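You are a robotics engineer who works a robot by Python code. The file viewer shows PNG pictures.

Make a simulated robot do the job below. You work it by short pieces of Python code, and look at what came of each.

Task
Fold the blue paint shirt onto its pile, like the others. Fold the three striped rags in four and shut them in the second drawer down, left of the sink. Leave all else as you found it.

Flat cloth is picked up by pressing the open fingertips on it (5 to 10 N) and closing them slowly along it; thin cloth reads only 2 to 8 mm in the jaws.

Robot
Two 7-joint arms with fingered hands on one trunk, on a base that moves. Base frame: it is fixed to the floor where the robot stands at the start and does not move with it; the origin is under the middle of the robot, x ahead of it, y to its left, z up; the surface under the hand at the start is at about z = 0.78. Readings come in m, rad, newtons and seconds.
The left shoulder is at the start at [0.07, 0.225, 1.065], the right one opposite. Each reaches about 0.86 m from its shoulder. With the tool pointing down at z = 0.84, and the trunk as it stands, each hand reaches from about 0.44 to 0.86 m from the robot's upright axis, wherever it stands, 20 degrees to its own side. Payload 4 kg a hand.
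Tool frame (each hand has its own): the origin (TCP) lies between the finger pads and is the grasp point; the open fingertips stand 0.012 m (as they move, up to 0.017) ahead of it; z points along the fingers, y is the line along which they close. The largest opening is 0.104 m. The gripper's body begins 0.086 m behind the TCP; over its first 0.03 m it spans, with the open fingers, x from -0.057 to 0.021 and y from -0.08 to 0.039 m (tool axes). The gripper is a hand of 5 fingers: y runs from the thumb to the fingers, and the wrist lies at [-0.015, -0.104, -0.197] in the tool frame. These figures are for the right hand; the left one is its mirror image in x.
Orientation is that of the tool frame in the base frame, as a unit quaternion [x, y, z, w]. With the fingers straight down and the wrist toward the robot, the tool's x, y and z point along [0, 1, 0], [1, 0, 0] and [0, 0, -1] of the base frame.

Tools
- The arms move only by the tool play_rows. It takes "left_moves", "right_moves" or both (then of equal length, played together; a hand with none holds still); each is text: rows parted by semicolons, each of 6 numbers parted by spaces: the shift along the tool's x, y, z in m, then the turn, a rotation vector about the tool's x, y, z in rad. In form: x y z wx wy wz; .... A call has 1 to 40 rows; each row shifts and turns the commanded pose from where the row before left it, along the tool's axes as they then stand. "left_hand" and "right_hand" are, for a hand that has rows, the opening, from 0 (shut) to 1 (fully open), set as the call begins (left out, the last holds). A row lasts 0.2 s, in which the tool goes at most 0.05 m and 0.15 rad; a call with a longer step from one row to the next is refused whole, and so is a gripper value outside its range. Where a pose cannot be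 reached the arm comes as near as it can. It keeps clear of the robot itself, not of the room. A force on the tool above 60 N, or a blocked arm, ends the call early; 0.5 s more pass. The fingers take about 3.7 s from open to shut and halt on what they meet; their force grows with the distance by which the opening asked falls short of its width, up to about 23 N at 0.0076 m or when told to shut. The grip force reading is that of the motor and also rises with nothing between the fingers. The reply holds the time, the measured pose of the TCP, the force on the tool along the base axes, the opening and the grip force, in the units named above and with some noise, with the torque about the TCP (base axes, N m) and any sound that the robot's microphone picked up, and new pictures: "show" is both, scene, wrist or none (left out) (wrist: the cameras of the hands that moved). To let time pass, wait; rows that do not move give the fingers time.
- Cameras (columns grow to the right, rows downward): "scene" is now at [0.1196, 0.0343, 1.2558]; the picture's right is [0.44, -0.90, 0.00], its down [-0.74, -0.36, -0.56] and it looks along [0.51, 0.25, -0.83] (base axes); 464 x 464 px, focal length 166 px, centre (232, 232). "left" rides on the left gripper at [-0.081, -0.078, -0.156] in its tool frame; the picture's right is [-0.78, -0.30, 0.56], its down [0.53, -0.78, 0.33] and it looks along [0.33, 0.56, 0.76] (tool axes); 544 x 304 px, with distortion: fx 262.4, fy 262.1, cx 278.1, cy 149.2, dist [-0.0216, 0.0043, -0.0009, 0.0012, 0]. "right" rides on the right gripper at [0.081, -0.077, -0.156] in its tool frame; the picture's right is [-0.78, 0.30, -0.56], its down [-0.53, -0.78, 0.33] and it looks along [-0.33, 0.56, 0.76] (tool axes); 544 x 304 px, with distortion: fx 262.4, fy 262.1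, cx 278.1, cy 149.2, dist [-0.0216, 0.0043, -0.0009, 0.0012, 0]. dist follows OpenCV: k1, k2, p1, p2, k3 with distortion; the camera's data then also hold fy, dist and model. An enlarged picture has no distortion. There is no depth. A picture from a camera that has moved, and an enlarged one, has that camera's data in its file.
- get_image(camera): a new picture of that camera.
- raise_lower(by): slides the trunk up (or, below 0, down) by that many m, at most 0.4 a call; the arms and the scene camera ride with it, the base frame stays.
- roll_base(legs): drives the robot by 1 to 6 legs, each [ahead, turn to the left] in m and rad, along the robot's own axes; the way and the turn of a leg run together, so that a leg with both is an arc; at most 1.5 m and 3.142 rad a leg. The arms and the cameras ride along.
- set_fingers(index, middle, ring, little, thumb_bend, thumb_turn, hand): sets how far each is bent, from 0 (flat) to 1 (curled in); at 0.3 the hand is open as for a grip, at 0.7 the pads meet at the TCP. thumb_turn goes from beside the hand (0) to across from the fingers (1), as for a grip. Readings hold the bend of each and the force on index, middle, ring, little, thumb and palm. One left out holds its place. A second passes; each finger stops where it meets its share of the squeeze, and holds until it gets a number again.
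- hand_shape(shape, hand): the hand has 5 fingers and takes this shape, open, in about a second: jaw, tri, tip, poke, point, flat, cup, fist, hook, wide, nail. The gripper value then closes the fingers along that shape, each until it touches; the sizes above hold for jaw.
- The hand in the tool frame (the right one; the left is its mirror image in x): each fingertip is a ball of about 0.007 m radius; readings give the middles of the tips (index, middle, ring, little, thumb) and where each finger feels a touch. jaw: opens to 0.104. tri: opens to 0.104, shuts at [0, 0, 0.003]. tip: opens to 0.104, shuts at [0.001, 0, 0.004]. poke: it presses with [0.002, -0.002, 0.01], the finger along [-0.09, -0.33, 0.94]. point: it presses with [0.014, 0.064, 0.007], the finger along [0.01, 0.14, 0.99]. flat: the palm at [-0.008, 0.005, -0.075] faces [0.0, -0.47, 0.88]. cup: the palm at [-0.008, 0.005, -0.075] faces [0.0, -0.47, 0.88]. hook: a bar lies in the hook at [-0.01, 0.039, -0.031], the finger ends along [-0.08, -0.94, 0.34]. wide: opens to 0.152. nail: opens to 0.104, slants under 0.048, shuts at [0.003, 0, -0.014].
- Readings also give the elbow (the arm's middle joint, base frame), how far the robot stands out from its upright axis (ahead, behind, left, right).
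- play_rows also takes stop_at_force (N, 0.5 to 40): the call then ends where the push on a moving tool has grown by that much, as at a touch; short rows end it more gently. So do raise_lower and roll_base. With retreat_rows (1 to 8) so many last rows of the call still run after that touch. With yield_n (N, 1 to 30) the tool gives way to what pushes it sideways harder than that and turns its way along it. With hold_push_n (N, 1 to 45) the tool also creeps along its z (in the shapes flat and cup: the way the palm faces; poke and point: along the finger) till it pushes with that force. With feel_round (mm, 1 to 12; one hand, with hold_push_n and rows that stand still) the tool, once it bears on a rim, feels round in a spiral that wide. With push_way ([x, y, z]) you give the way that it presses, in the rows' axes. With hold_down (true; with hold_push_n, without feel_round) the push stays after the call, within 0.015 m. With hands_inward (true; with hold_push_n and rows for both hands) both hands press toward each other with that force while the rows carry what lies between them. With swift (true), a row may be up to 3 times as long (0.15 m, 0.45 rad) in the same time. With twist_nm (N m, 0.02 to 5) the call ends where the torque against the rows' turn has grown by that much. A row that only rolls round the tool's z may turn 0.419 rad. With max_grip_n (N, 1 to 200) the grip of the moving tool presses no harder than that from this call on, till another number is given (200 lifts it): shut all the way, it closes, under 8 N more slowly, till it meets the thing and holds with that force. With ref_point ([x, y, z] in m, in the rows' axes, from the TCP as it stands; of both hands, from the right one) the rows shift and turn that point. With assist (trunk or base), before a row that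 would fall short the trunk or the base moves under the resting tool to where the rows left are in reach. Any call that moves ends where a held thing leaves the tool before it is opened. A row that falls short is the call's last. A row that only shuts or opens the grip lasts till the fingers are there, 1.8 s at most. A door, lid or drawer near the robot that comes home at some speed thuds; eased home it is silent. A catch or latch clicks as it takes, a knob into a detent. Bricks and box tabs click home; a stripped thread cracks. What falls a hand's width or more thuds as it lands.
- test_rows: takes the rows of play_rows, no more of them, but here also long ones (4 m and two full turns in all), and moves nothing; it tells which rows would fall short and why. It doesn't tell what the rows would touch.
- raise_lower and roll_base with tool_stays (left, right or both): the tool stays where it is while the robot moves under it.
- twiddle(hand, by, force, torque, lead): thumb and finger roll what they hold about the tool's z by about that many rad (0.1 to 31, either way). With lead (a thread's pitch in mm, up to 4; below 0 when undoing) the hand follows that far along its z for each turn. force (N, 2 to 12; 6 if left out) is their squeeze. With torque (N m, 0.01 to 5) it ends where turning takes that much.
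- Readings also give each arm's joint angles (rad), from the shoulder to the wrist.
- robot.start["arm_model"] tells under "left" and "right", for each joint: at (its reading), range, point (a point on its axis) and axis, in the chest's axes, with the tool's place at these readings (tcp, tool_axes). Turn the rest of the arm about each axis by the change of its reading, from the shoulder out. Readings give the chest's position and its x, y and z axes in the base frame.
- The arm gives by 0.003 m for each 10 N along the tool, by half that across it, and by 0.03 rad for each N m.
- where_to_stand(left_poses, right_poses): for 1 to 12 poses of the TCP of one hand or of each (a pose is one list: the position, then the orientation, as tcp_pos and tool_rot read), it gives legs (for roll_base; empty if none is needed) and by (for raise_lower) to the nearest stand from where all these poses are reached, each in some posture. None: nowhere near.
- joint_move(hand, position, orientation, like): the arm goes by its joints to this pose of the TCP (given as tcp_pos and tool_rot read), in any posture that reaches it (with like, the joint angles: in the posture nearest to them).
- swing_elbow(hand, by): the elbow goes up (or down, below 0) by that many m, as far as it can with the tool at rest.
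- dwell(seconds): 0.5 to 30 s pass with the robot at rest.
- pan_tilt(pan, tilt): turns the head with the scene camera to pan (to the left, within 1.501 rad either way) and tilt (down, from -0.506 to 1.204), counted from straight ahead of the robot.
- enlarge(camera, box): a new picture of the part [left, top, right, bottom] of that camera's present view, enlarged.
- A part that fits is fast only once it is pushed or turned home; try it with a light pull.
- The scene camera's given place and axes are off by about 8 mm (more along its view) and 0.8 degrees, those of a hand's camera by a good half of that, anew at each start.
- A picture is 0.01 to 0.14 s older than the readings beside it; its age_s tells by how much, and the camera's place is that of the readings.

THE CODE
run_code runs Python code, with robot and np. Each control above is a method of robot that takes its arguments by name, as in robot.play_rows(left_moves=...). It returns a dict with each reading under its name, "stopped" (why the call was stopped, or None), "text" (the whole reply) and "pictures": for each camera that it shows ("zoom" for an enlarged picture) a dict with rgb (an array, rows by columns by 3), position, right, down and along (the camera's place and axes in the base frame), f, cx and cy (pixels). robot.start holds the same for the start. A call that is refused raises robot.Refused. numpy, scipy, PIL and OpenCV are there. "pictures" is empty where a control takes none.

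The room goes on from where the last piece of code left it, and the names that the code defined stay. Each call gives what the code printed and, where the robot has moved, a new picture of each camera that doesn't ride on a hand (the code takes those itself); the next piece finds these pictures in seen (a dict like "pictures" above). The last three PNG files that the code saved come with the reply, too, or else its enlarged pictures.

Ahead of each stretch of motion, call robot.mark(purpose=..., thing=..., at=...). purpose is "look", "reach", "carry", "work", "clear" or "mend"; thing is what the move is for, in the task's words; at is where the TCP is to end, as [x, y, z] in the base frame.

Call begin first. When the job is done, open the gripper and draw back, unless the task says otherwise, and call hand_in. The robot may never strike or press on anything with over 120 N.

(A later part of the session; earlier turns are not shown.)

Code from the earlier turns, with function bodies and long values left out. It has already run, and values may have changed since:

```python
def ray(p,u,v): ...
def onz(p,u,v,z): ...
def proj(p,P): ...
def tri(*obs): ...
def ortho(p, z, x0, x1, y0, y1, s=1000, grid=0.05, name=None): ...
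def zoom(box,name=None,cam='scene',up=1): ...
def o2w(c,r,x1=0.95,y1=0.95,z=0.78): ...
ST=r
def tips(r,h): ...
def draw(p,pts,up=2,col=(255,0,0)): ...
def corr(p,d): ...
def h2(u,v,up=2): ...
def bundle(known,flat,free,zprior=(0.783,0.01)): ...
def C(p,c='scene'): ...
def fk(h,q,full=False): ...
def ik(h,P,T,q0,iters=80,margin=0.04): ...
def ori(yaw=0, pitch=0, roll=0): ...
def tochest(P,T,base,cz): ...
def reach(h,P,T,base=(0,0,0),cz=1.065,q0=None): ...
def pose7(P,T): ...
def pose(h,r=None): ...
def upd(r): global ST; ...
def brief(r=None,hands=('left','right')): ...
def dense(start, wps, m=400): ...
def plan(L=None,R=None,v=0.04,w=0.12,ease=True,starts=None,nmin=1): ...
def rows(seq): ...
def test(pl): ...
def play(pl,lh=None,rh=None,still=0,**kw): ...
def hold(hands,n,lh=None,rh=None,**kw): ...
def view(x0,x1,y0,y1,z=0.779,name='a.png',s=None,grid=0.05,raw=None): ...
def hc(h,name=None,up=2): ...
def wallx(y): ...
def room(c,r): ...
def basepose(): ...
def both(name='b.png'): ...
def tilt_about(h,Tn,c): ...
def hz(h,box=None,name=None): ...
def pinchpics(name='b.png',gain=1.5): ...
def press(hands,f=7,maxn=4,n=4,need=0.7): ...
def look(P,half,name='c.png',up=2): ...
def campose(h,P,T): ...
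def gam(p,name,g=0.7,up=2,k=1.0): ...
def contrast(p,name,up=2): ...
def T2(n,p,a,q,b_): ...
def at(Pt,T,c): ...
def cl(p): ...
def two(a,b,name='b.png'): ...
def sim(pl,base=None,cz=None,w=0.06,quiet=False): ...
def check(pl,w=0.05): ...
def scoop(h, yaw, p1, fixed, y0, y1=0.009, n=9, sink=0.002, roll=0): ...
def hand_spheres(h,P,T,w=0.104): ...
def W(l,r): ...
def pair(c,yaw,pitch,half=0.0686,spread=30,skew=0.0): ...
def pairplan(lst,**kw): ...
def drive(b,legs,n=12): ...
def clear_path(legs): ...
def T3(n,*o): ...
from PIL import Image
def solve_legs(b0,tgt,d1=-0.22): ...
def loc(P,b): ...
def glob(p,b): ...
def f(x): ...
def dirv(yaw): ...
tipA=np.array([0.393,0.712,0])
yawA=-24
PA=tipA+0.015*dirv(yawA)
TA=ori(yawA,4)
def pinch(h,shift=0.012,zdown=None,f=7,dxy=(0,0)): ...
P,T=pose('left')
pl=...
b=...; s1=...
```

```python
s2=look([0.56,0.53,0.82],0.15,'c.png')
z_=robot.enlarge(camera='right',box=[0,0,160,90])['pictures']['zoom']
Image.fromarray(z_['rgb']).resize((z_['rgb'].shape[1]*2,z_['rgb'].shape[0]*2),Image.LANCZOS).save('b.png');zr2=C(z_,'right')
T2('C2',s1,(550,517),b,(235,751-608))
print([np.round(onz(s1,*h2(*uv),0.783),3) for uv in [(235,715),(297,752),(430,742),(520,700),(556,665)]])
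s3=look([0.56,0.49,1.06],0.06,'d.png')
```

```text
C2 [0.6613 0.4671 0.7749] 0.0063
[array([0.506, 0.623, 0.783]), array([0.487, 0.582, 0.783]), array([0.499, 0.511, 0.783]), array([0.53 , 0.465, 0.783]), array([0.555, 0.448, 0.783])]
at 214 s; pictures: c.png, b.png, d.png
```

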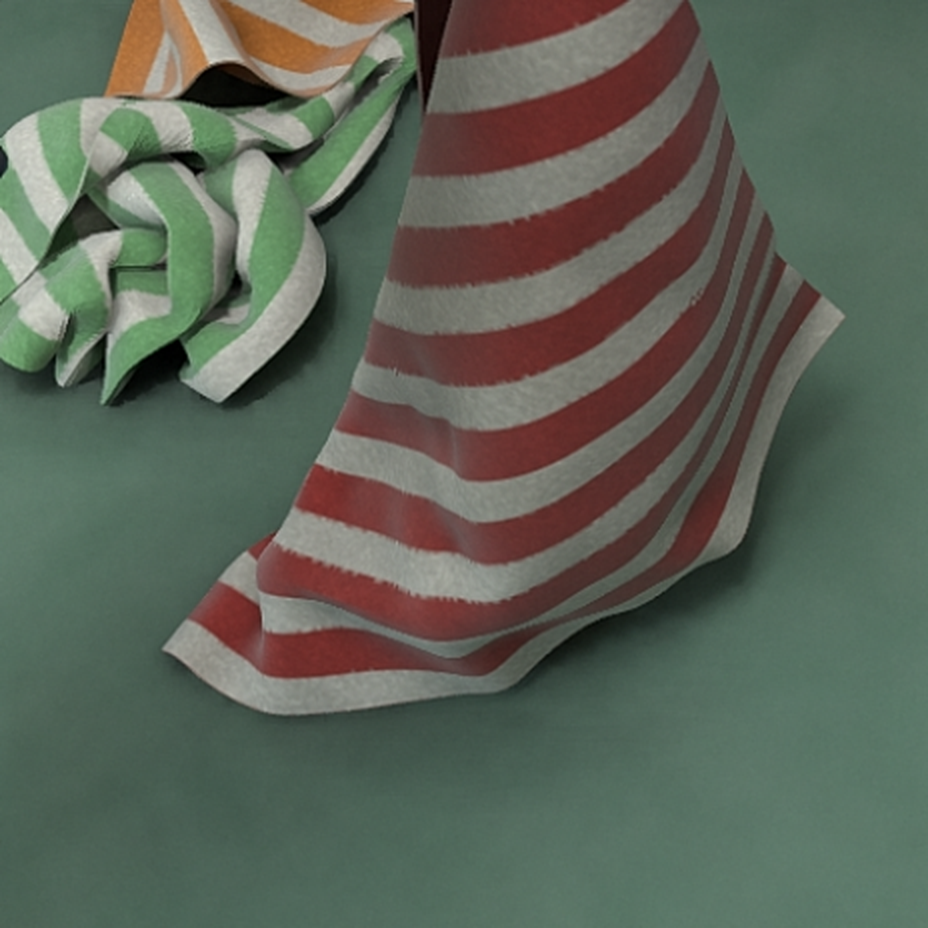

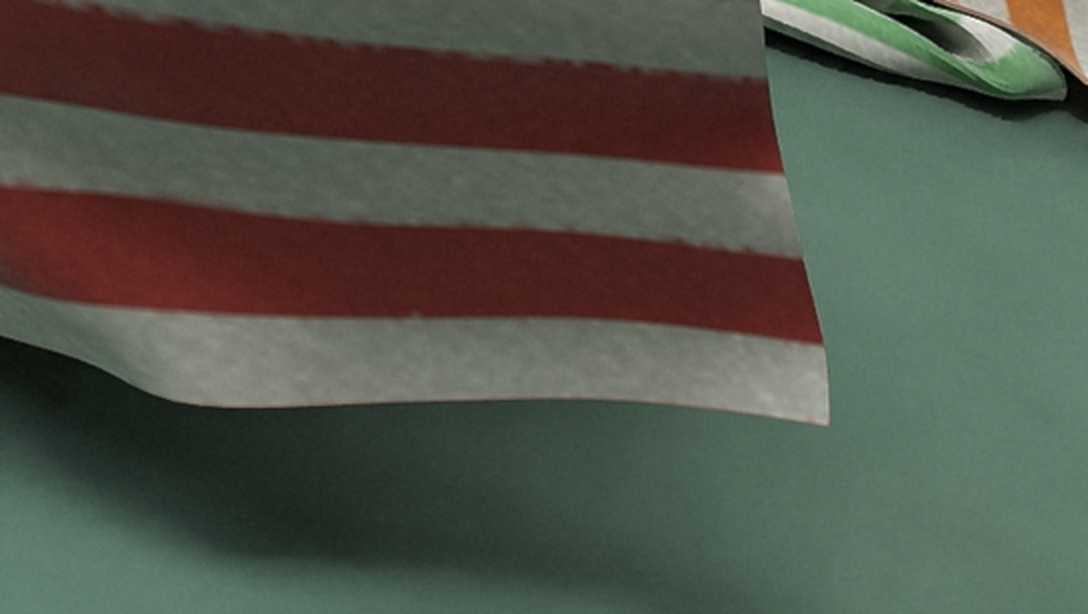

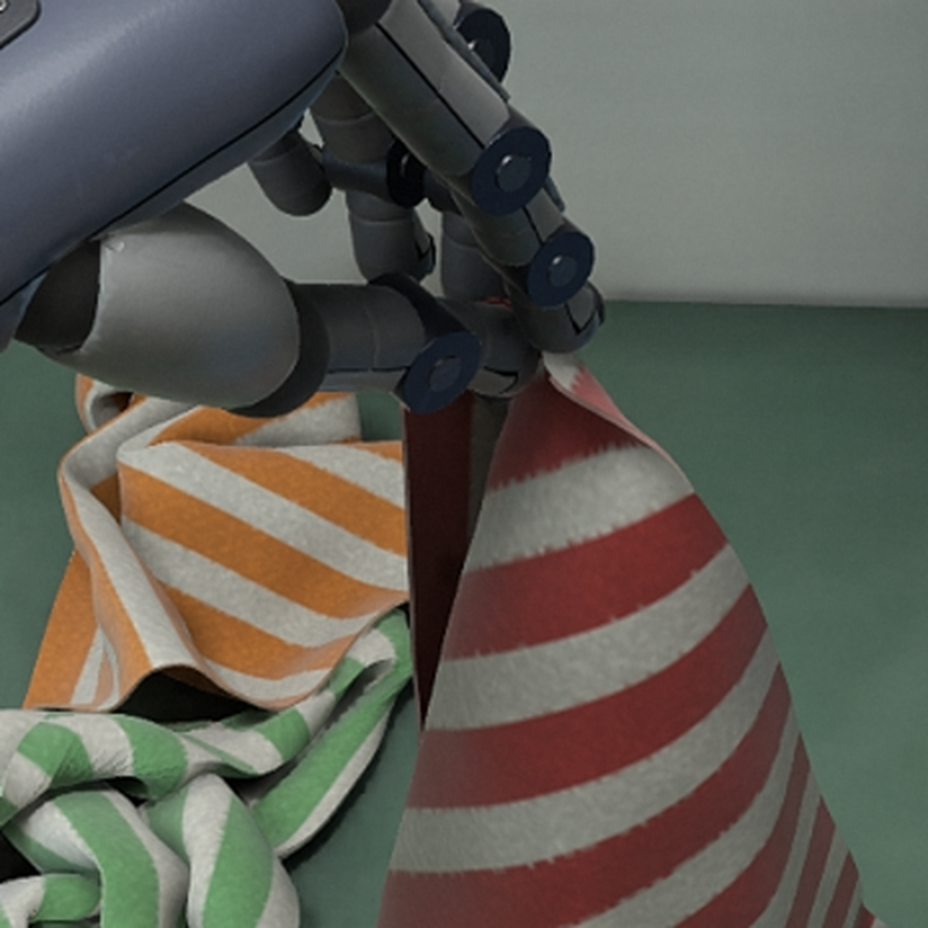

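```python
T2('C2',s2,(845,316),zr2,(828,425))
print([np.round(onz(s2,*h2(*uv),0.783),3) for uv in [(163,650),(265,712),(500,690),(640,605),(738,545)]])
pl=plan(L=[(np.array([0.555,0.37,1.085]),ori(-35,36)),(np.array([0.60,0.32,1.02]),ori(-35,28)),(np.array([0.70,0.33,0.90]),ori(-33,20)),(np.array([0.745,0.345,0.835]),ori(-32,16))],
        R=[(np.array([0.57,0.14,0.935]),ori(38,14)),(np.array([0.55,0.12,0.93]),ori(40,12)),(np.array([0.54,0.12,0.92]),ori(42,10)),(np.array([0.53,0.125,0.91]),ori(45,8))],v=0.03)
ok=check(pl,w=W(0.0,0.045))
```

```text
C2 [0.6172 0.4124 0.8403] 0.0001
[array([0.505, 0.623, 0.783]), array([0.487, 0.584, 0.783]), array([0.501, 0.512, 0.783]), array([0.536, 0.473, 0.783]), array([0.561, 0.444, 0.783])]
left err 0.0002 at 16/17 {'wall': (0.185, 17, 5), 'shelf': (0.093, 12, 7), 'tips': (0.039, 17, 3), 'table': (0.079, 17, 8)} q end [ 0.93  0.15 -1.07  1.18  0.62 -0.73  0.28]
right err 0.0003 at 9/17 {'wall': (0.341, 0, 5), 'shelf': (0.169, 0, 7), 'tips': (0.112, 17, 3), 'table': (0.157, 17, 4)} q end [ 2.16  1.44 -2.53  2.22  1.28 -0.46  0.17]
hands apart 0.145 at row 16 (12,4)
17 rows: ['every row is in reach']
at 214 s; pictures: scene
```

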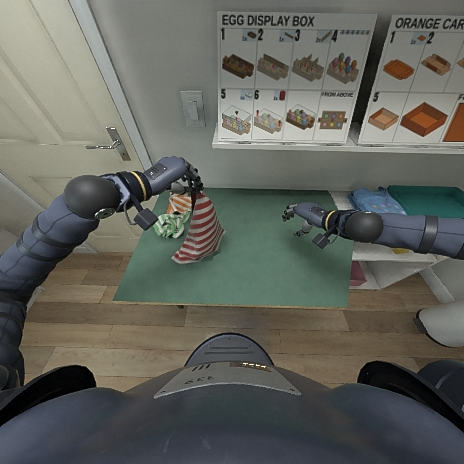

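```python
pl=plan(L=[(np.array([0.545,0.42,1.09]),ori(-50,34)),(np.array([0.53,0.355,1.07]),ori(-65,28))],
        R=[(np.array([0.575,0.155,0.935]),ori(36,14)),(np.array([0.555,0.125,0.93]),ori(42,10))],v=0.025,w=0.08)
if check(pl,w=W(0.0,0.045)):
    robot.mark(purpose='work',thing='red striped rag',at=[0.53,0.355,1.07])
    play(pl,rh=0.36,still=3);brief()
    s1=look([0.54,0.40,0.90],0.22,'c.png');b=hc('right','b.png')
```

```text
left err 0.0001 at 4/9 {'wall': (0.377, 0, 5), 'shelf': (0.17, 0, 5), 'tips': (0.273, 9, 3), 'table': (0.207, 3, 13)} q end [ 1.01  0.58 -0.86  2.1   1.26 -0.98  0.06]
right err 0.0003 at 8/9 {'wall': (0.341, 0, 5), 'shelf': (0.169, 0, 7), 'tips': (0.131, 9, 3), 'table': (0.175, 0, 8)} q end [ 2.21  1.4  -2.53  2.18  1.28 -0.44  0.25]
hands apart 0.192 at row 9 (0,6)
9 rows: ['every row is in reach']
t 217.1 stopped: None | base [0.0691, 0.3462, 0.096] chest [0.0686, 0.3495, 1.1788]
  left [0.5303 0.3547 1.0709] z [ 0.2  -0.43 -0.88] y [ 0.37 -0.8   0.47] F [1.3, 1.2, 0.7] w 0.0 g 22.8 ff [0.1, 0.1, 0.0, 0.0, 0.1, 0.0] q [ 1.02  0.59 -0.87  2.1   1.26 -0.96  0.06] elb [0.348, 0.773, 1.042]
  right [0.5549 0.1251 0.9301] z [ 0.13  0.12 -0.99] y [0.73 0.66 0.17] F [-0.3, 0.1, 1.4] w 0.0362 g 0.0 ff [0.1, 0.0, 0.0, 0.0, 0.1, 0.0] q [ 2.06  1.43 -2.36  2.18  1.28 -0.48  0.22] elb [0.25, -0.185, 1.196]
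  >> ["left joints allow a turn about the tool's z of: [3.316, -2.443]", "right joints allow a turn about the tool's z of: [0.0, 0.0]", 'stops so far: 1']
at 217 s; pictures: scene, c.png, b.png
```

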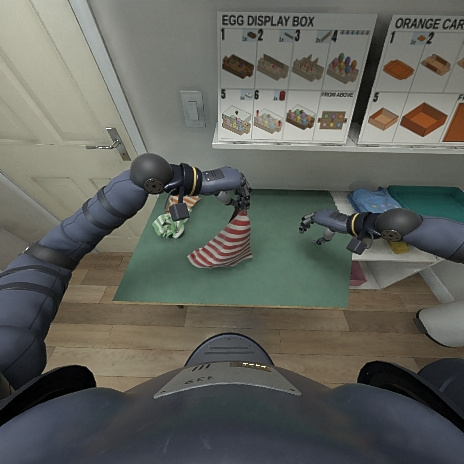

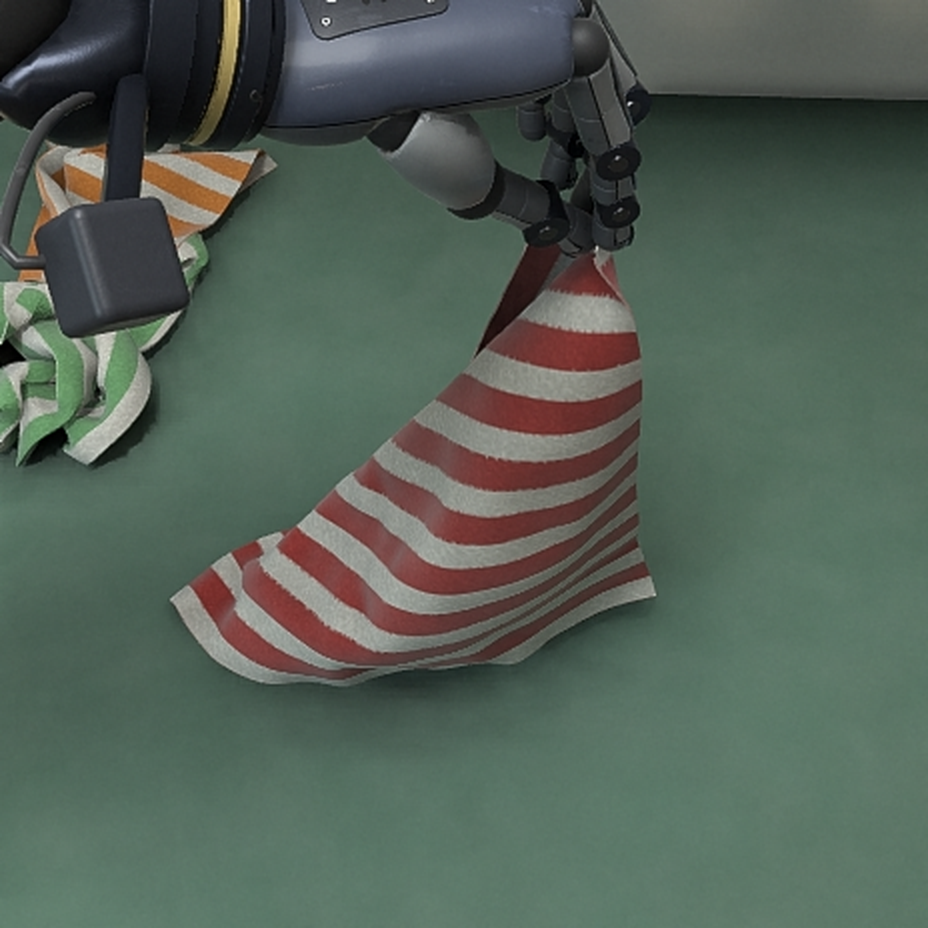

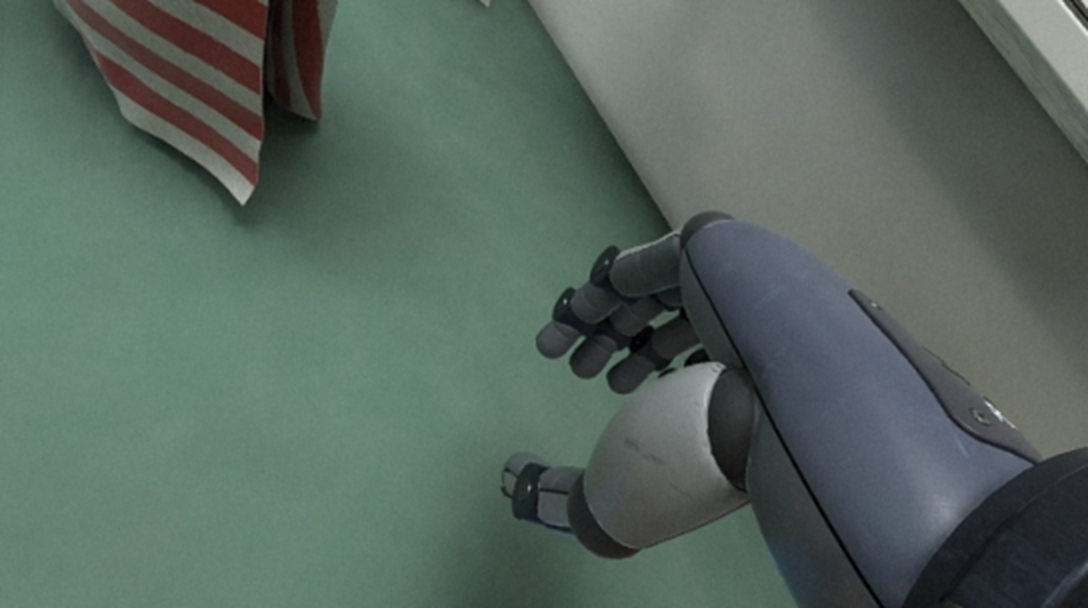

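```python
T2('C2',s1,(657,595),b,(243,205))
pl=plan(L=[(np.array([0.60,0.35,1.025]),ori(-58,26)),(np.array([0.70,0.35,0.93]),ori(-46,22)),(np.array([0.755,0.35,0.825]),ori(-40,18))],v=0.03,w=0.1)
if check(pl,w=W(0.0,0.036)):
    robot.mark(purpose='work',thing='red striped rag',at=[0.755,0.35,0.825])
    play(pl,still=1);brief(hands=('left',))
    v1=view(0.40,0.85,0.2,0.68,z=0.783,name='a.png')
```

```text
C2 [0.5299 0.3007 0.8056] 0.0025
left err 0.0002 at 12/13 {'wall': (0.174, 13, 5), 'shelf': (0.067, 7, 7), 'tips': (0.029, 13, 3), 'table': (0.067, 13, 8)} q end [ 0.95  0.16 -1.06  1.06  0.92 -0.61 -0.09]
hands apart 0.173 at row 4 (0,4)
13 rows: ['every row is in reach']
t 221.0 stopped: None | base [0.0691, 0.3462, 0.096] chest [0.0686, 0.3493, 1.1788]
  left [0.7548 0.3506 0.8247] z [ 0.24 -0.2  -0.95] y [ 0.73 -0.61  0.31] F [-2.3, -1.2, 0.6] w 0.0 g 23.0 ff [0.1, 0.0, 0.0, 0.0, 0.0, 0.0] q [ 0.94  0.15 -1.04  1.06  0.91 -0.62 -0.09] elb [0.384, 0.638, 0.992]
  >> ["left joints allow a turn about the tool's z of: [0.873, -1.396]", 'stops so far: 1']
at 221 s; pictures: scene, a.png
```

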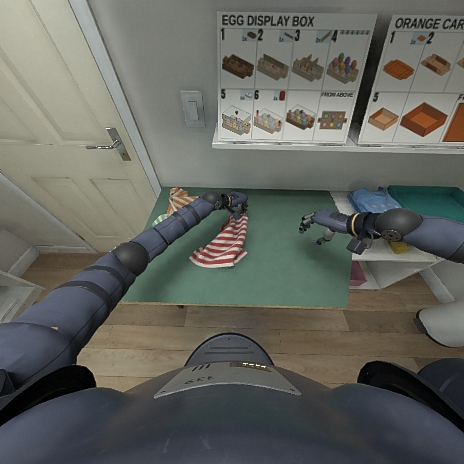

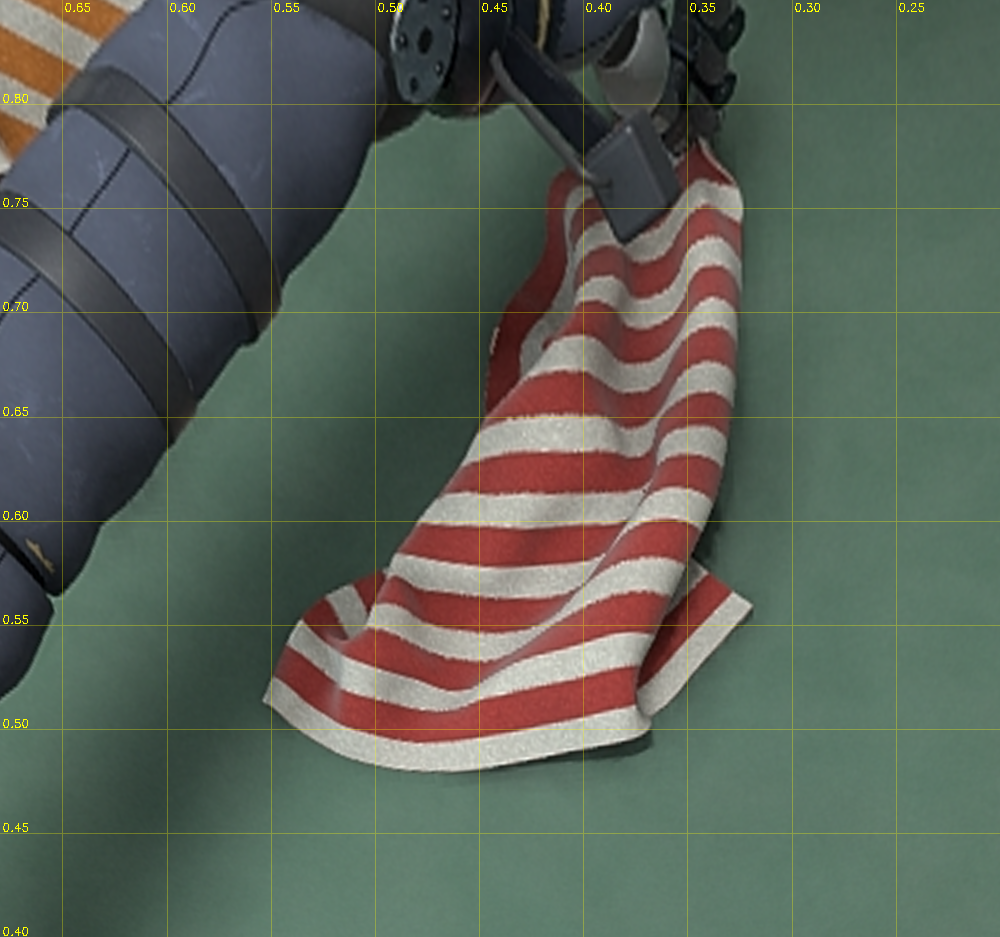

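```python
pl=plan(L=[(np.array([0.76,0.39,0.828]),ori(-38,18)),(np.array([0.755,0.435,0.825]),ori(-36,18))],v=0.025,w=0.1)
if check(pl,w=W(0.0,0.036)):
    robot.mark(purpose='work',thing='red striped rag',at=[0.755,0.435,0.825])
    play(pl);brief(hands=('left',))
    v1=view(0.45,0.75,0.26,0.60,z=0.783,name='a.png');b=hc('right','b.png')
```

```text
left err 0.0002 at 1/5 {'wall': (0.167, 3, 5), 'shelf': (0.126, 2, 11), 'tips': (0.029, 0, 3), 'table': (0.067, 5, 8)} q end [ 0.9   0.33 -1.    1.17  0.97 -0.62 -0.11]
hands apart 0.175 at row 0 (12,4)
5 rows: ['every row is in reach']
t 222.5 stopped: None | base [0.0691, 0.3462, 0.096] chest [0.0686, 0.3494, 1.1789]
  left [0.7552 0.4349 0.8252] z [ 0.25 -0.19 -0.95] y [ 0.77 -0.56  0.31] F [1.8, -1.6, 0.6] w 0.0 g 23.4 ff [0.0, 0.0, 0.1, 0.1, 0.0, 0.0] q [ 0.91  0.33 -1.01  1.17  0.99 -0.61 -0.12] elb [0.365, 0.696, 0.992]
  >> ["left joints allow a turn about the tool's z of: [0.873, -2.094]", 'stops so far: 1']
at 223 s; pictures: scene, a.png, b.png
```

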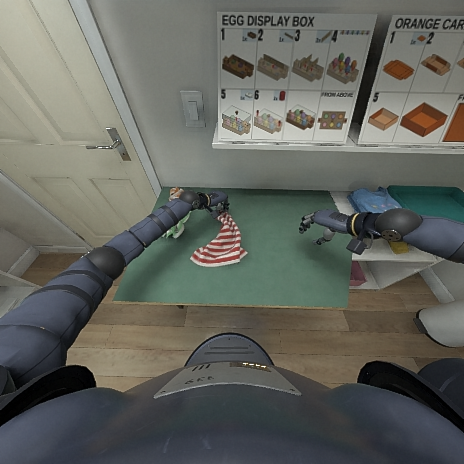

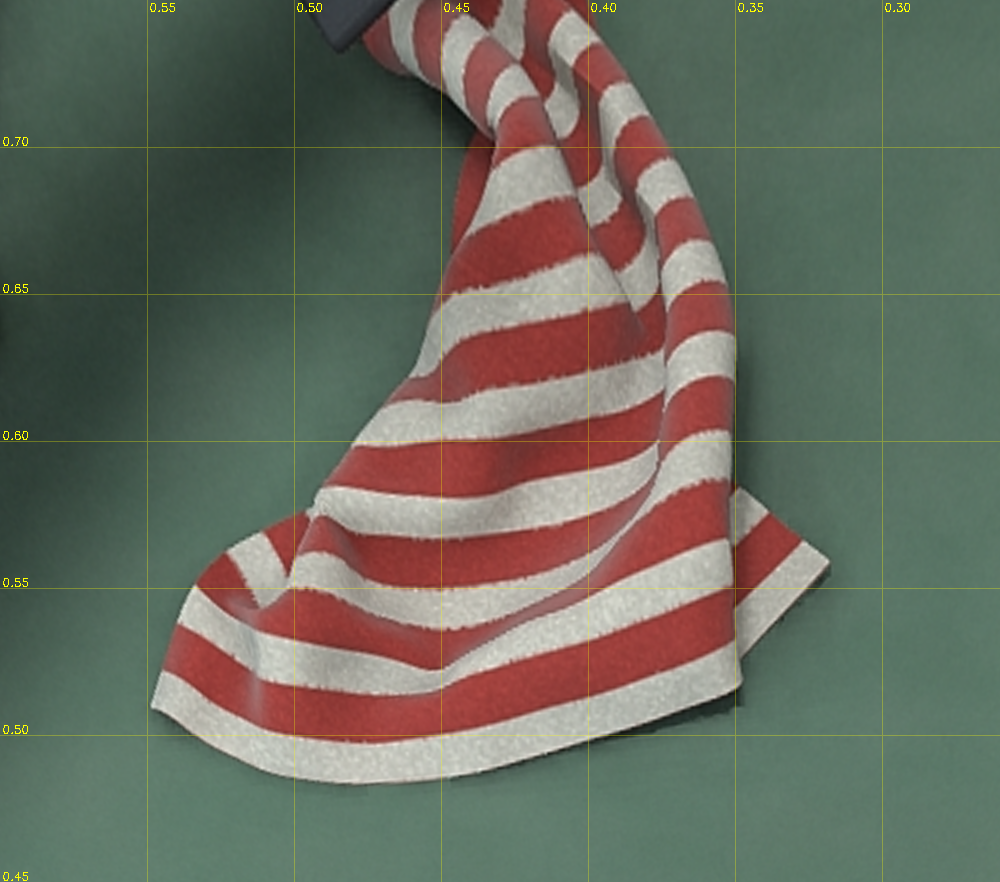

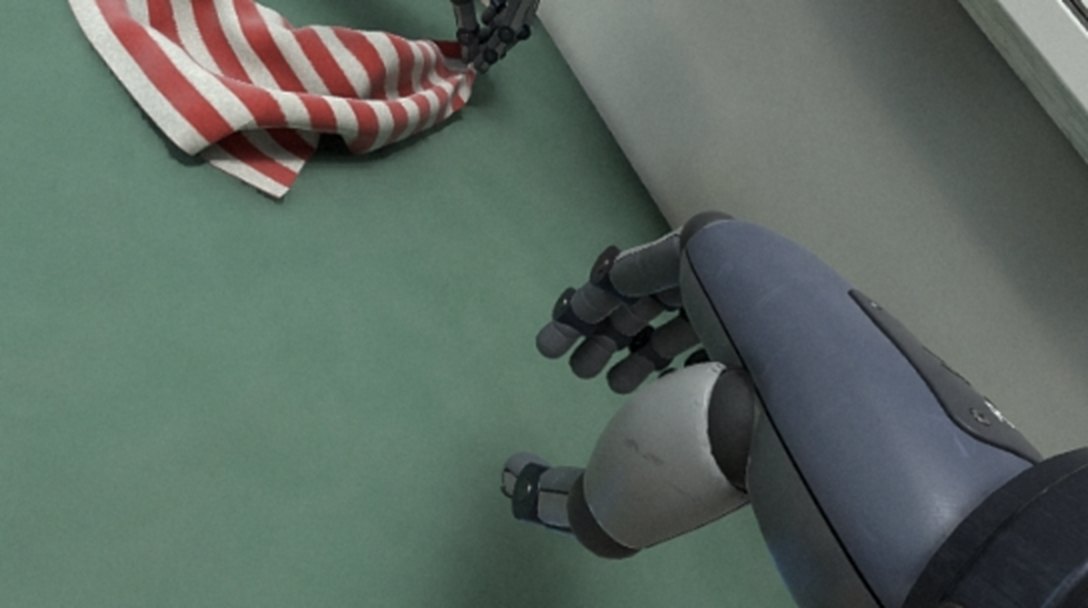

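```python
P,T=pose('left')
robot.mark(purpose='clear',thing='red striped rag',at=[0.76,0.44,0.87])
play(plan(L=[(P+[0.004,0,0.003],T)],nmin=4,ease=False),lh=0.30,still=1)
tip=np.array([0.510,0.548,0]);yw=-62
PA=tip+0.017*dirv(yw)
pl=plan(L=[(P+[0.0,0.005,0.05],ori(-38,16)),(np.array([0.62,0.51,0.89]),ori(-52,8)),(PA+[0.004,0,0.845],ori(yw,2.5)),(PA+[0,0,0.812],ori(yw,2.5))],v=0.04)
if check(pl,w=W(0.03,0.036)):
    robot.mark(purpose='reach',thing='red striped rag',at=[float(PA[0]),float(PA[1]),0.794])
    play(pl);brief(hands=('left',))
    hz('left',[180,110,400,290],'b.png');v1=view(0.45,0.83,0.26,0.60,z=0.783,name='a.png')
```

```text
left err 0.0001 at 2/11 {'wall': (0.16, 0, 5), 'shelf': (0.093, 2, 10), 'tips': (0.017, 11, 3), 'table': (0.055, 11, 4)} q end [ 0.72  0.91 -1.05  1.9   1.31 -0.89 -0.41]
hands apart 0.250 at row 0 (12,4)
11 rows: ['every row is in reach']
t 226.8 stopped: None | base [0.0691, 0.3462, 0.096] chest [0.0683, 0.3496, 1.178]
  left [0.5179 0.5325 0.8121] z [ 0.02 -0.04 -1.  ] y [ 0.47 -0.88  0.04] F [0.1, -0.2, 1.9] w 0.0331 g 0.1 ff [0.1, 0.1, 0.1, 0.0, 0.0, 0.0] q [ 0.72  0.91 -1.04  1.9   1.3  -0.9  -0.39] elb [0.243, 0.842, 1.021]
  >> ["left joints allow a turn about the tool's z of: [2.967, -1.92]", 'stops so far: 1']
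at 227 s; pictures: scene, b.png, a.png
```

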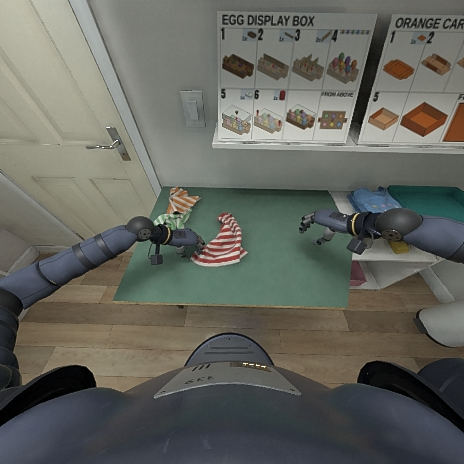

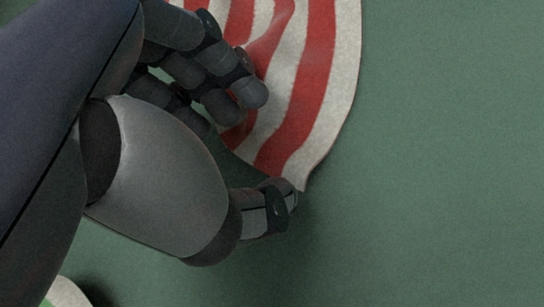

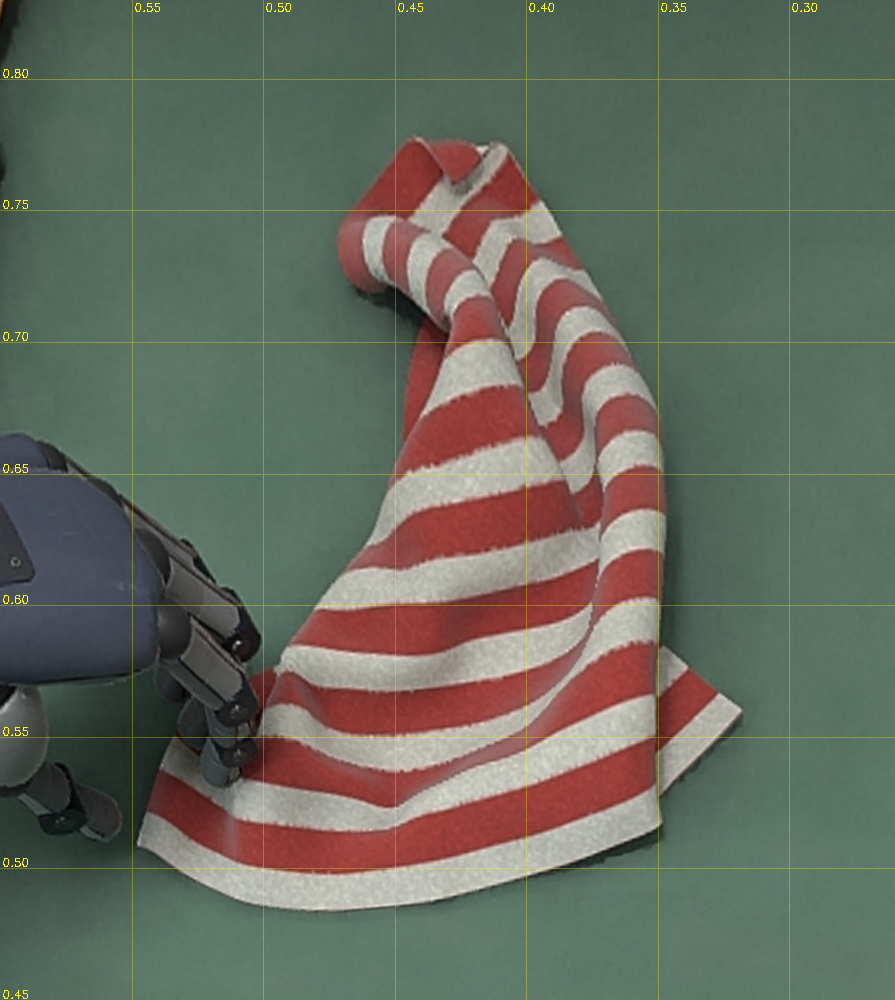

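```python
pinch('left',0.012,0.798,dxy=(-0.003,-0.002))
P,T=pose('left')
pl=plan(L=[(P+[-0.002,0.015,0.02],ori(-58,4)),(np.array([0.515,0.585,0.83]),ori(-50,6))],
        R=[(np.array([0.535,0.19,0.90]),ori(50,7)),(np.array([0.535,0.27,0.86]),ori(58,4))],v=0.03)
if check(pl,w=W(0.0,0.033)):
    robot.mark(purpose='work',thing='red striped rag',at=[0.515,0.585,0.83])
    play(pl,rh=0.30);brief()
    b=hz('right',[100,20,380,290],'b.png');v1=view(0.45,0.83,0.26,0.64,z=0.783,name='a.png')
```

```text
t 229.9 stopped: None | base [0.0691, 0.3462, 0.096] chest [0.0677, 0.3494, 1.1781]
  left [0.515  0.5302 0.794 ] z [ 0.02 -0.03 -1.  ] y [ 0.47 -0.88  0.04] F [-0.7, 0.6, 8.4] w 0.0295 g 0.1 ff [0.0, 0.1, 0.0, 0.0, 5.9, 0.1] q [ 0.69  0.89 -1.06  1.88  1.27 -0.87 -0.4 ] elb [0.241, 0.839, 1.014]
  >> ["left joints allow a turn about the tool's z of: [2.967, -2.269]", 'stops so far: 1']
t 231.9 stopped: None | base [0.0691, 0.3462, 0.096] chest [0.0676, 0.3496, 1.178]
  left [0.52   0.5205 0.7941] z [ 0.02 -0.03 -1.  ] y [ 0.47 -0.88  0.04] F [-1.8, 5.0, 6.0] w 0.0 g 22.5 ff [0.0, 0.0, 0.0, 0.0, 6.6, 0.1] q [ 0.7   0.86 -1.06  1.87  1.24 -0.88 -0.38] elb [0.249, 0.832, 1.01]
  >> ["left joints allow a turn about the tool's z of: [2.967, -2.269]", 'stops so far: 1']
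left err 0.0002 at 7/7 {'wall': (0.388, 0, 7), 'shelf': (0.263, 4, 7), 'tips': (-0.0, 0, 3), 'table': (0.036, 0, 4)} q end [ 0.63  1.08 -0.96  1.98  1.28 -0.76 -0.26]
right err 0.0002 at 2/7 {'wall': (0.377, 0, 5), 'shelf': (0.194, 0, 7), 'tips': (0.064, 7, 3), 'table': (0.104, 7, 4)} q end [ 1.72  0.9  -2.21  2.1   0.89 -0.43  0.68]
hands apart 0.229 at row 7 (4,4)
7 rows: ['every row is in reach']
t 233.8 stopped: None | base [0.0691, 0.3462, 0.096] chest [0.0685, 0.3495, 1.1789]
  left [0.5154 0.5834 0.8267] z [ 0.06 -0.08 -0.99] y [ 0.64 -0.76  0.1 ] F [0.9, -1.4, -0.1] w 0.0 g 22.7 ff [0.0, 0.1, 0.0, 0.0, 0.1, 0.1] q [ 0.62  1.08 -0.96  1.98  1.28 -0.76 -0.27] elb [0.199, 0.872, 1.047]
  right [0.5353 0.27   0.8594] z [ 0.04  0.06 -1.  ] y [0.53 0.85 0.07] F [-0.1, 0.6, 1.6] w 0.031 g 0.0 ff [0.1, 0.0, 0.0, 0.1, 0.1, 0.1] q [ 1.6   0.95 -2.06  2.1   0.95 -0.5   0.56] elb [0.389, -0.105, 1.176]
  >> ["left joints allow a turn about the tool's z of: [3.142, -1.92]", "right joints allow a turn about the tool's z of: [2.443, -0.175]", 'stops so far: 1']
at 234 s; pictures: scene, b.png, a.png
```

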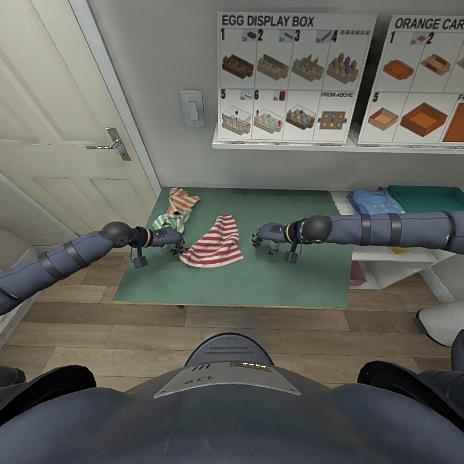

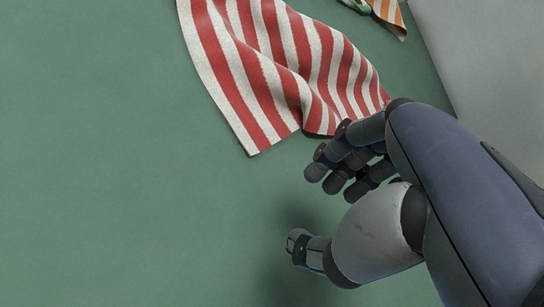

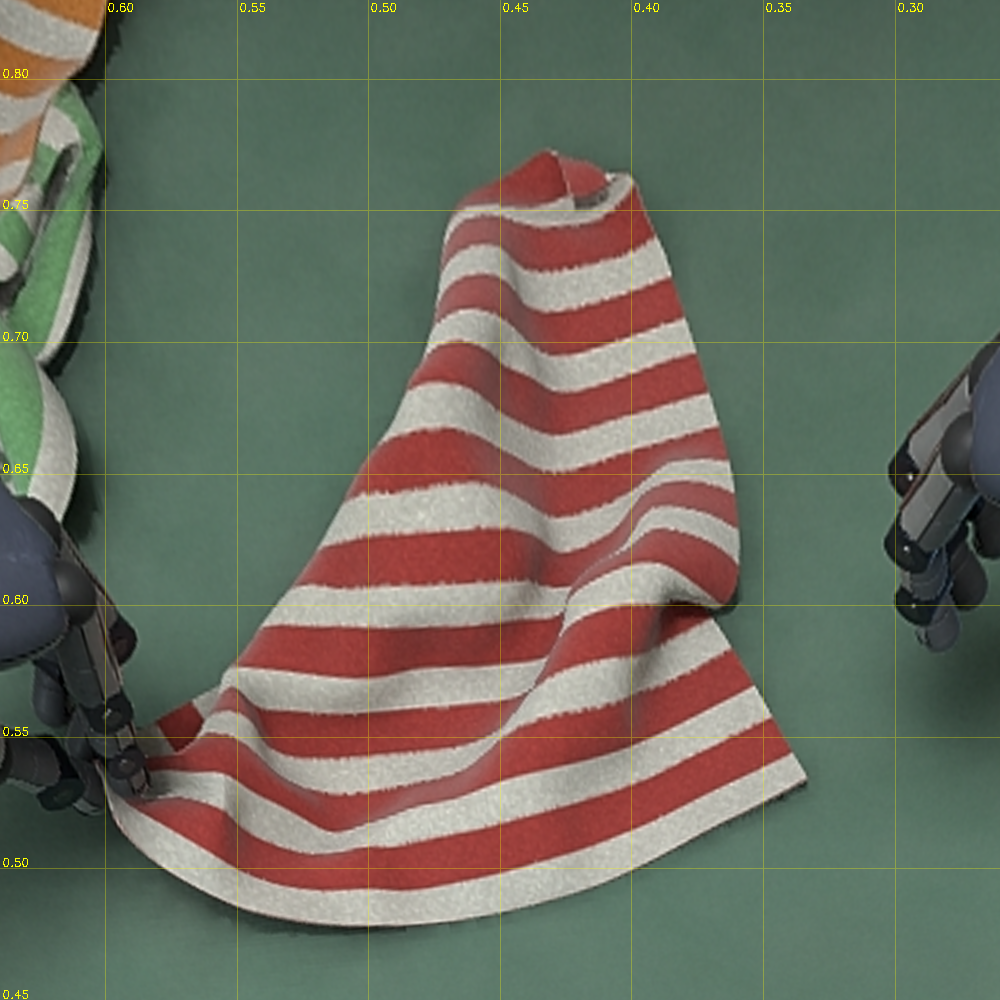

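```python
tip=np.array([0.533,0.333,0]);yw=69
PA=tip+0.017*dirv(yw)
pl=plan(R=[(PA+[0,-0.012,0.83],ori(yw-2,3)),(PA+[0,0,0.808],ori(yw,2.5))],v=0.03)
if check(pl,w=W(0.0,0.033)):
    robot.mark(purpose='reach',thing='red striped rag',at=[float(PA[0]),float(PA[1]),0.794])
    play(pl);brief(hands=('right',))
    hz('right',[160,110,380,290],'b.png');_=look([0.54,0.35,0.79],0.07,'c.png')
    print(np.round(tips(ST,'right'),3))
```

```text
right err 0.0003 at 4/5 {'wall': (0.378, 4, 5), 'shelf': (0.227, 1, 7), 'tips': (0.013, 5, 3), 'table': (0.051, 5, 4)} q end [ 1.52  0.64 -2.09  1.88  1.01 -0.4   0.46]
hands apart 0.145 at row 5 (4,4)
5 rows: ['every row is in reach']
t 235.3 stopped: None | base [0.0691, 0.3462, 0.096] chest [0.0684, 0.3494, 1.1788]
  right [0.5395 0.3486 0.8079] z [ 0.02  0.04 -1.  ] y [0.36 0.93 0.04] F [-0.1, -1.0, 2.4] w 0.031 g 0.2 ff [0.1, 0.1, 0.0, 0.0, 0.0, 0.1] q [ 1.52  0.64 -2.1   1.88  1.01 -0.4   0.47] elb [0.45, -0.023, 1.156]
  >> ["right joints allow a turn about the tool's z of: [2.618, 0.0]", 'stops so far: 1']
[[0.542 0.373 0.805]
 [0.558 0.366 0.805]
 [0.573 0.36  0.809]
 [0.588 0.357 0.821]
 [0.531 0.327 0.804]]
at 235 s; pictures: scene, b.png, c.png
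```

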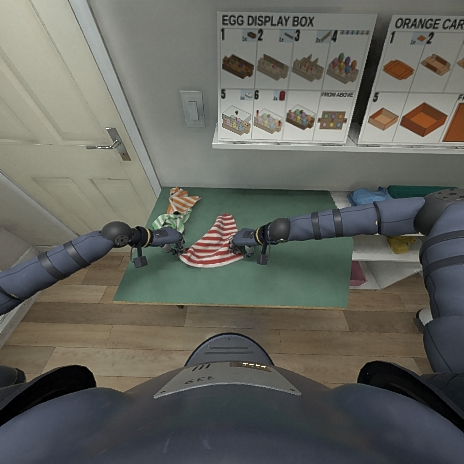

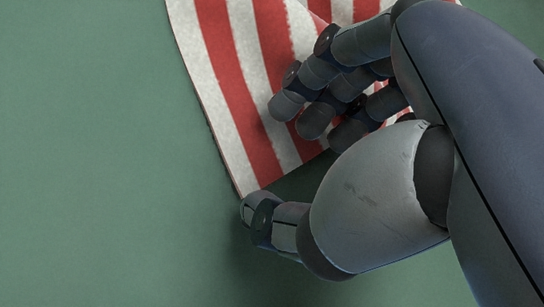

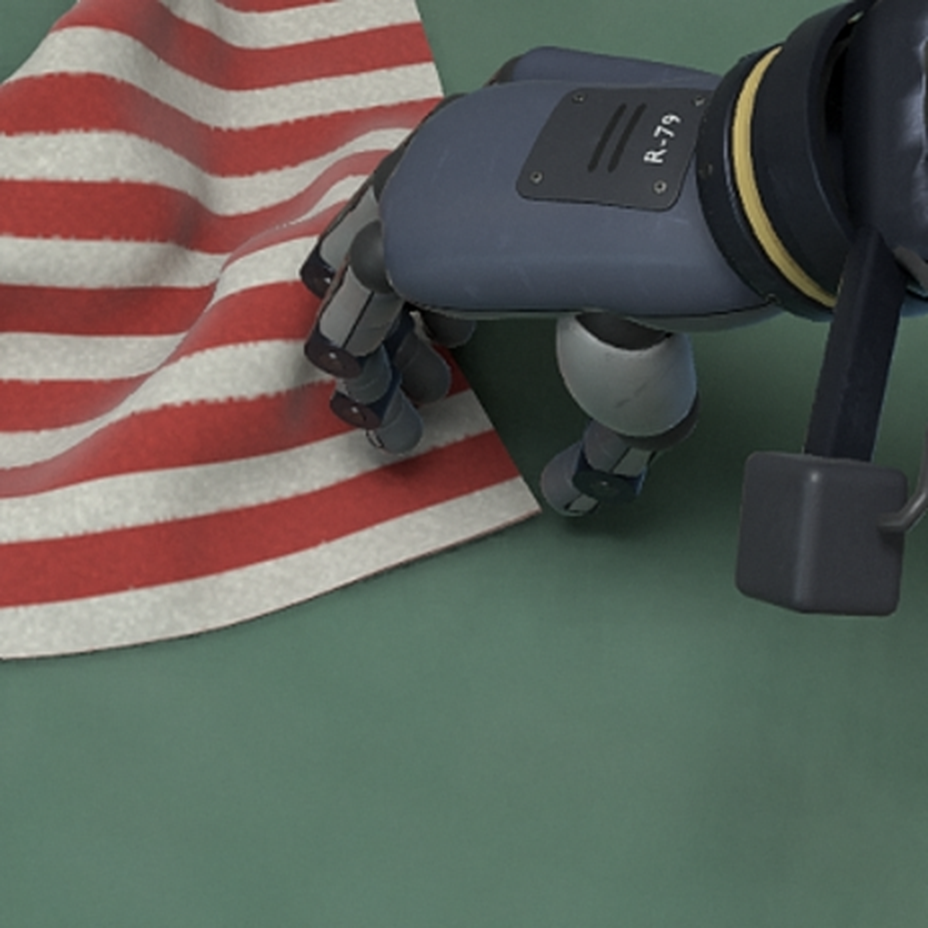

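```python
pinch('right',0.012,0.798,dxy=(-0.003,0.001))
hz('right',[160,110,380,290],'b.png')
pp=C(robot.get_image(camera='scene')['pictures']['scene'])
for uv in [(696,612),(706,490),(657,382),(226,601),(327,374)]: print(uv,np.round(onz(pp,*h2(*uv),0.781),3))
def two_at(x,yc,z,half,yaw,pitch,rot=0):
    # both pinch points about a centre; rot turns the pair about z
    v=dirv(90+rot)*half;c=np.array([x,yc,z])
    return (c+v,ori(rot-yaw,pitch)),(c-v,ori(rot+yaw,pitch))
def twoplan(lst,**kw):
    return plan(L=[a for a,b in lst],R=[b for a,b in lst],**kw)
pl=twoplan([two_at(0.53,0.46,0.87,0.122,52,8,3),two_at(0.57,0.36,1.02,0.127,46,22,3),two_at(0.60,0.22,1.12,0.127,45,32,3)])
check(pl,w=W(0,0))
```

```text
t 237.9 stopped: None | base [0.0691, 0.3462, 0.096] chest [0.0679, 0.3496, 1.1789]
  right [0.5369 0.3501 0.7936] z [ 0.02  0.04 -1.  ] y [0.36 0.93 0.04] F [0.6, -2.7, 6.7] w 0.031 g 0.1 ff [0.0, 0.0, 0.0, 0.0, 4.3, 0.0] q [ 1.48  0.63 -2.08  1.86  0.96 -0.4   0.48] elb [0.449, -0.022, 1.143]
  >> ["right joints allow a turn about the tool's z of: [2.618, 0.0]", 'stops so far: 1']
t 240.2 stopped: None | base [0.0691, 0.3462, 0.096] chest [0.0683, 0.3494, 1.1788]
  right [0.5409 0.3607 0.7926] z [ 0.02  0.04 -1.  ] y [0.36 0.93 0.04] F [0.9, -2.2, 2.8] w 0.0 g 22.4 ff [0.0, 0.0, 0.1, 0.1, 0.0, 0.0] q [ 1.47  0.6  -2.07  1.83  0.96 -0.41  0.49] elb [0.454, -0.012, 1.14]
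  >> ["right joints allow a turn about the tool's z of: [2.793, 0.0]", 'stops so far: 1']
(696, 612) [ 0.383 -0.027  0.781]
(706, 490) [ 0.641 -0.133  0.781]
(657, 382) [ 1.005 -0.126  0.781]
(226, 601) [0.332 0.773 0.781]
(327, 374) [0.949 0.807 0.781]
left err 0.0002 at 5/13 {'wall': (0.344, 13, 5), 'shelf': (0.136, 13, 5), 'tips': (0.032, 0, 3), 'table': (0.071, 0, 4)} q end [ 1.13  0.45 -0.88  2.08  0.77 -1.13  0.55]
right err 0.0003 at 2/13 {'wall': (0.345, 13, 5), 'shelf': (0.137, 13, 5), 'tips': (-0.002, 0, 3), 'table': (0.035, 0, 4)} q end [ 1.91  1.56 -1.75  1.98  2.18 -0.61 -0.58]
hands apart 0.143 at row 0 (4,4)
13 rows: ['every row is in reach']
at 240 s; pictures: scene, b.png
```

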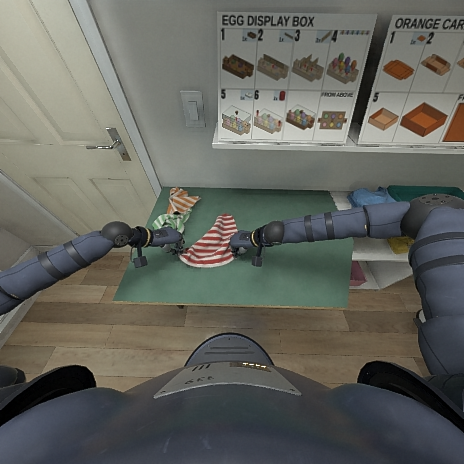

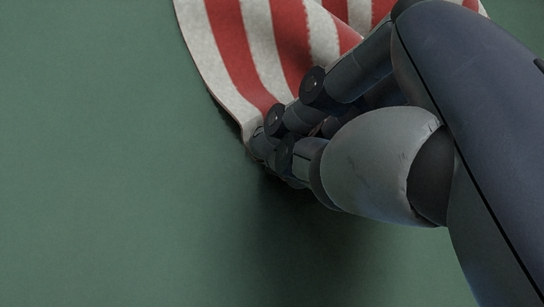

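```python
pl=twoplan([two_at(0.53,0.465,0.86,0.120,54,8,3),two_at(0.57,0.37,1.02,0.126,46,22,1),two_at(0.60,0.19,1.12,0.126,45,32,0)],v=0.035)
if check(pl,w=W(0,0)):
    robot.mark(purpose='work',thing='red striped rag',at=[0.60,0.316,1.12])
    play(pl,still=3);brief()
    s1=look([0.60,0.19,0.98],0.24,'c.png');a,b=both()
```

```text
left err 0.0002 at 1/16 {'wall': (0.338, 16, 5), 'shelf': (0.13, 16, 5), 'tips': (0.032, 0, 3), 'table': (0.071, 0, 4)} q end [ 1.15  0.38 -0.92  2.    0.78 -1.09  0.52]
right err 0.0003 at 7/16 {'wall': (0.354, 15, 5), 'shelf': (0.146, 15, 5), 'tips': (-0.002, 0, 3), 'table': (0.035, 0, 4)} q end [ 1.91  1.63 -1.73  1.98  2.17 -0.64 -0.58]
hands apart 0.143 at row 0 (4,4)
16 rows: ['every row is in reach']
t 244.4 stopped: None | base [0.0691, 0.3462, 0.096] chest [0.0685, 0.3495, 1.1775]
  left [0.5985 0.3158 1.1196] z [ 0.38 -0.37 -0.85] y [ 0.6  -0.6   0.53] F [0.2, 0.0, -0.1] w 0.0 g 22.9 ff [0.0, 0.1, 0.0, 0.1, 0.0, 0.1] q [ 1.16  0.38 -0.92  2.01  0.78 -1.1   0.52] elb [0.397, 0.713, 1.062]
  right [0.6005 0.0645 1.119 ] z [ 0.38  0.37 -0.85] y [0.6  0.6  0.53] F [1.7, -0.9, 0.5] w 0.0 g 3.0 ff [0.0, 0.0, 0.0, 0.0, 0.1, 0.1] q [ 1.8   1.63 -1.62  1.98  2.18 -0.63 -0.58] elb [0.191, -0.197, 1.177]
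  >> ["left joints allow a turn about the tool's z of: [3.491, -1.222]", "right joints allow a turn about the tool's z of: [2.967, -2.793]", 'stops so far: 1']
at 245 s; pictures: scene, c.png, b.png
```

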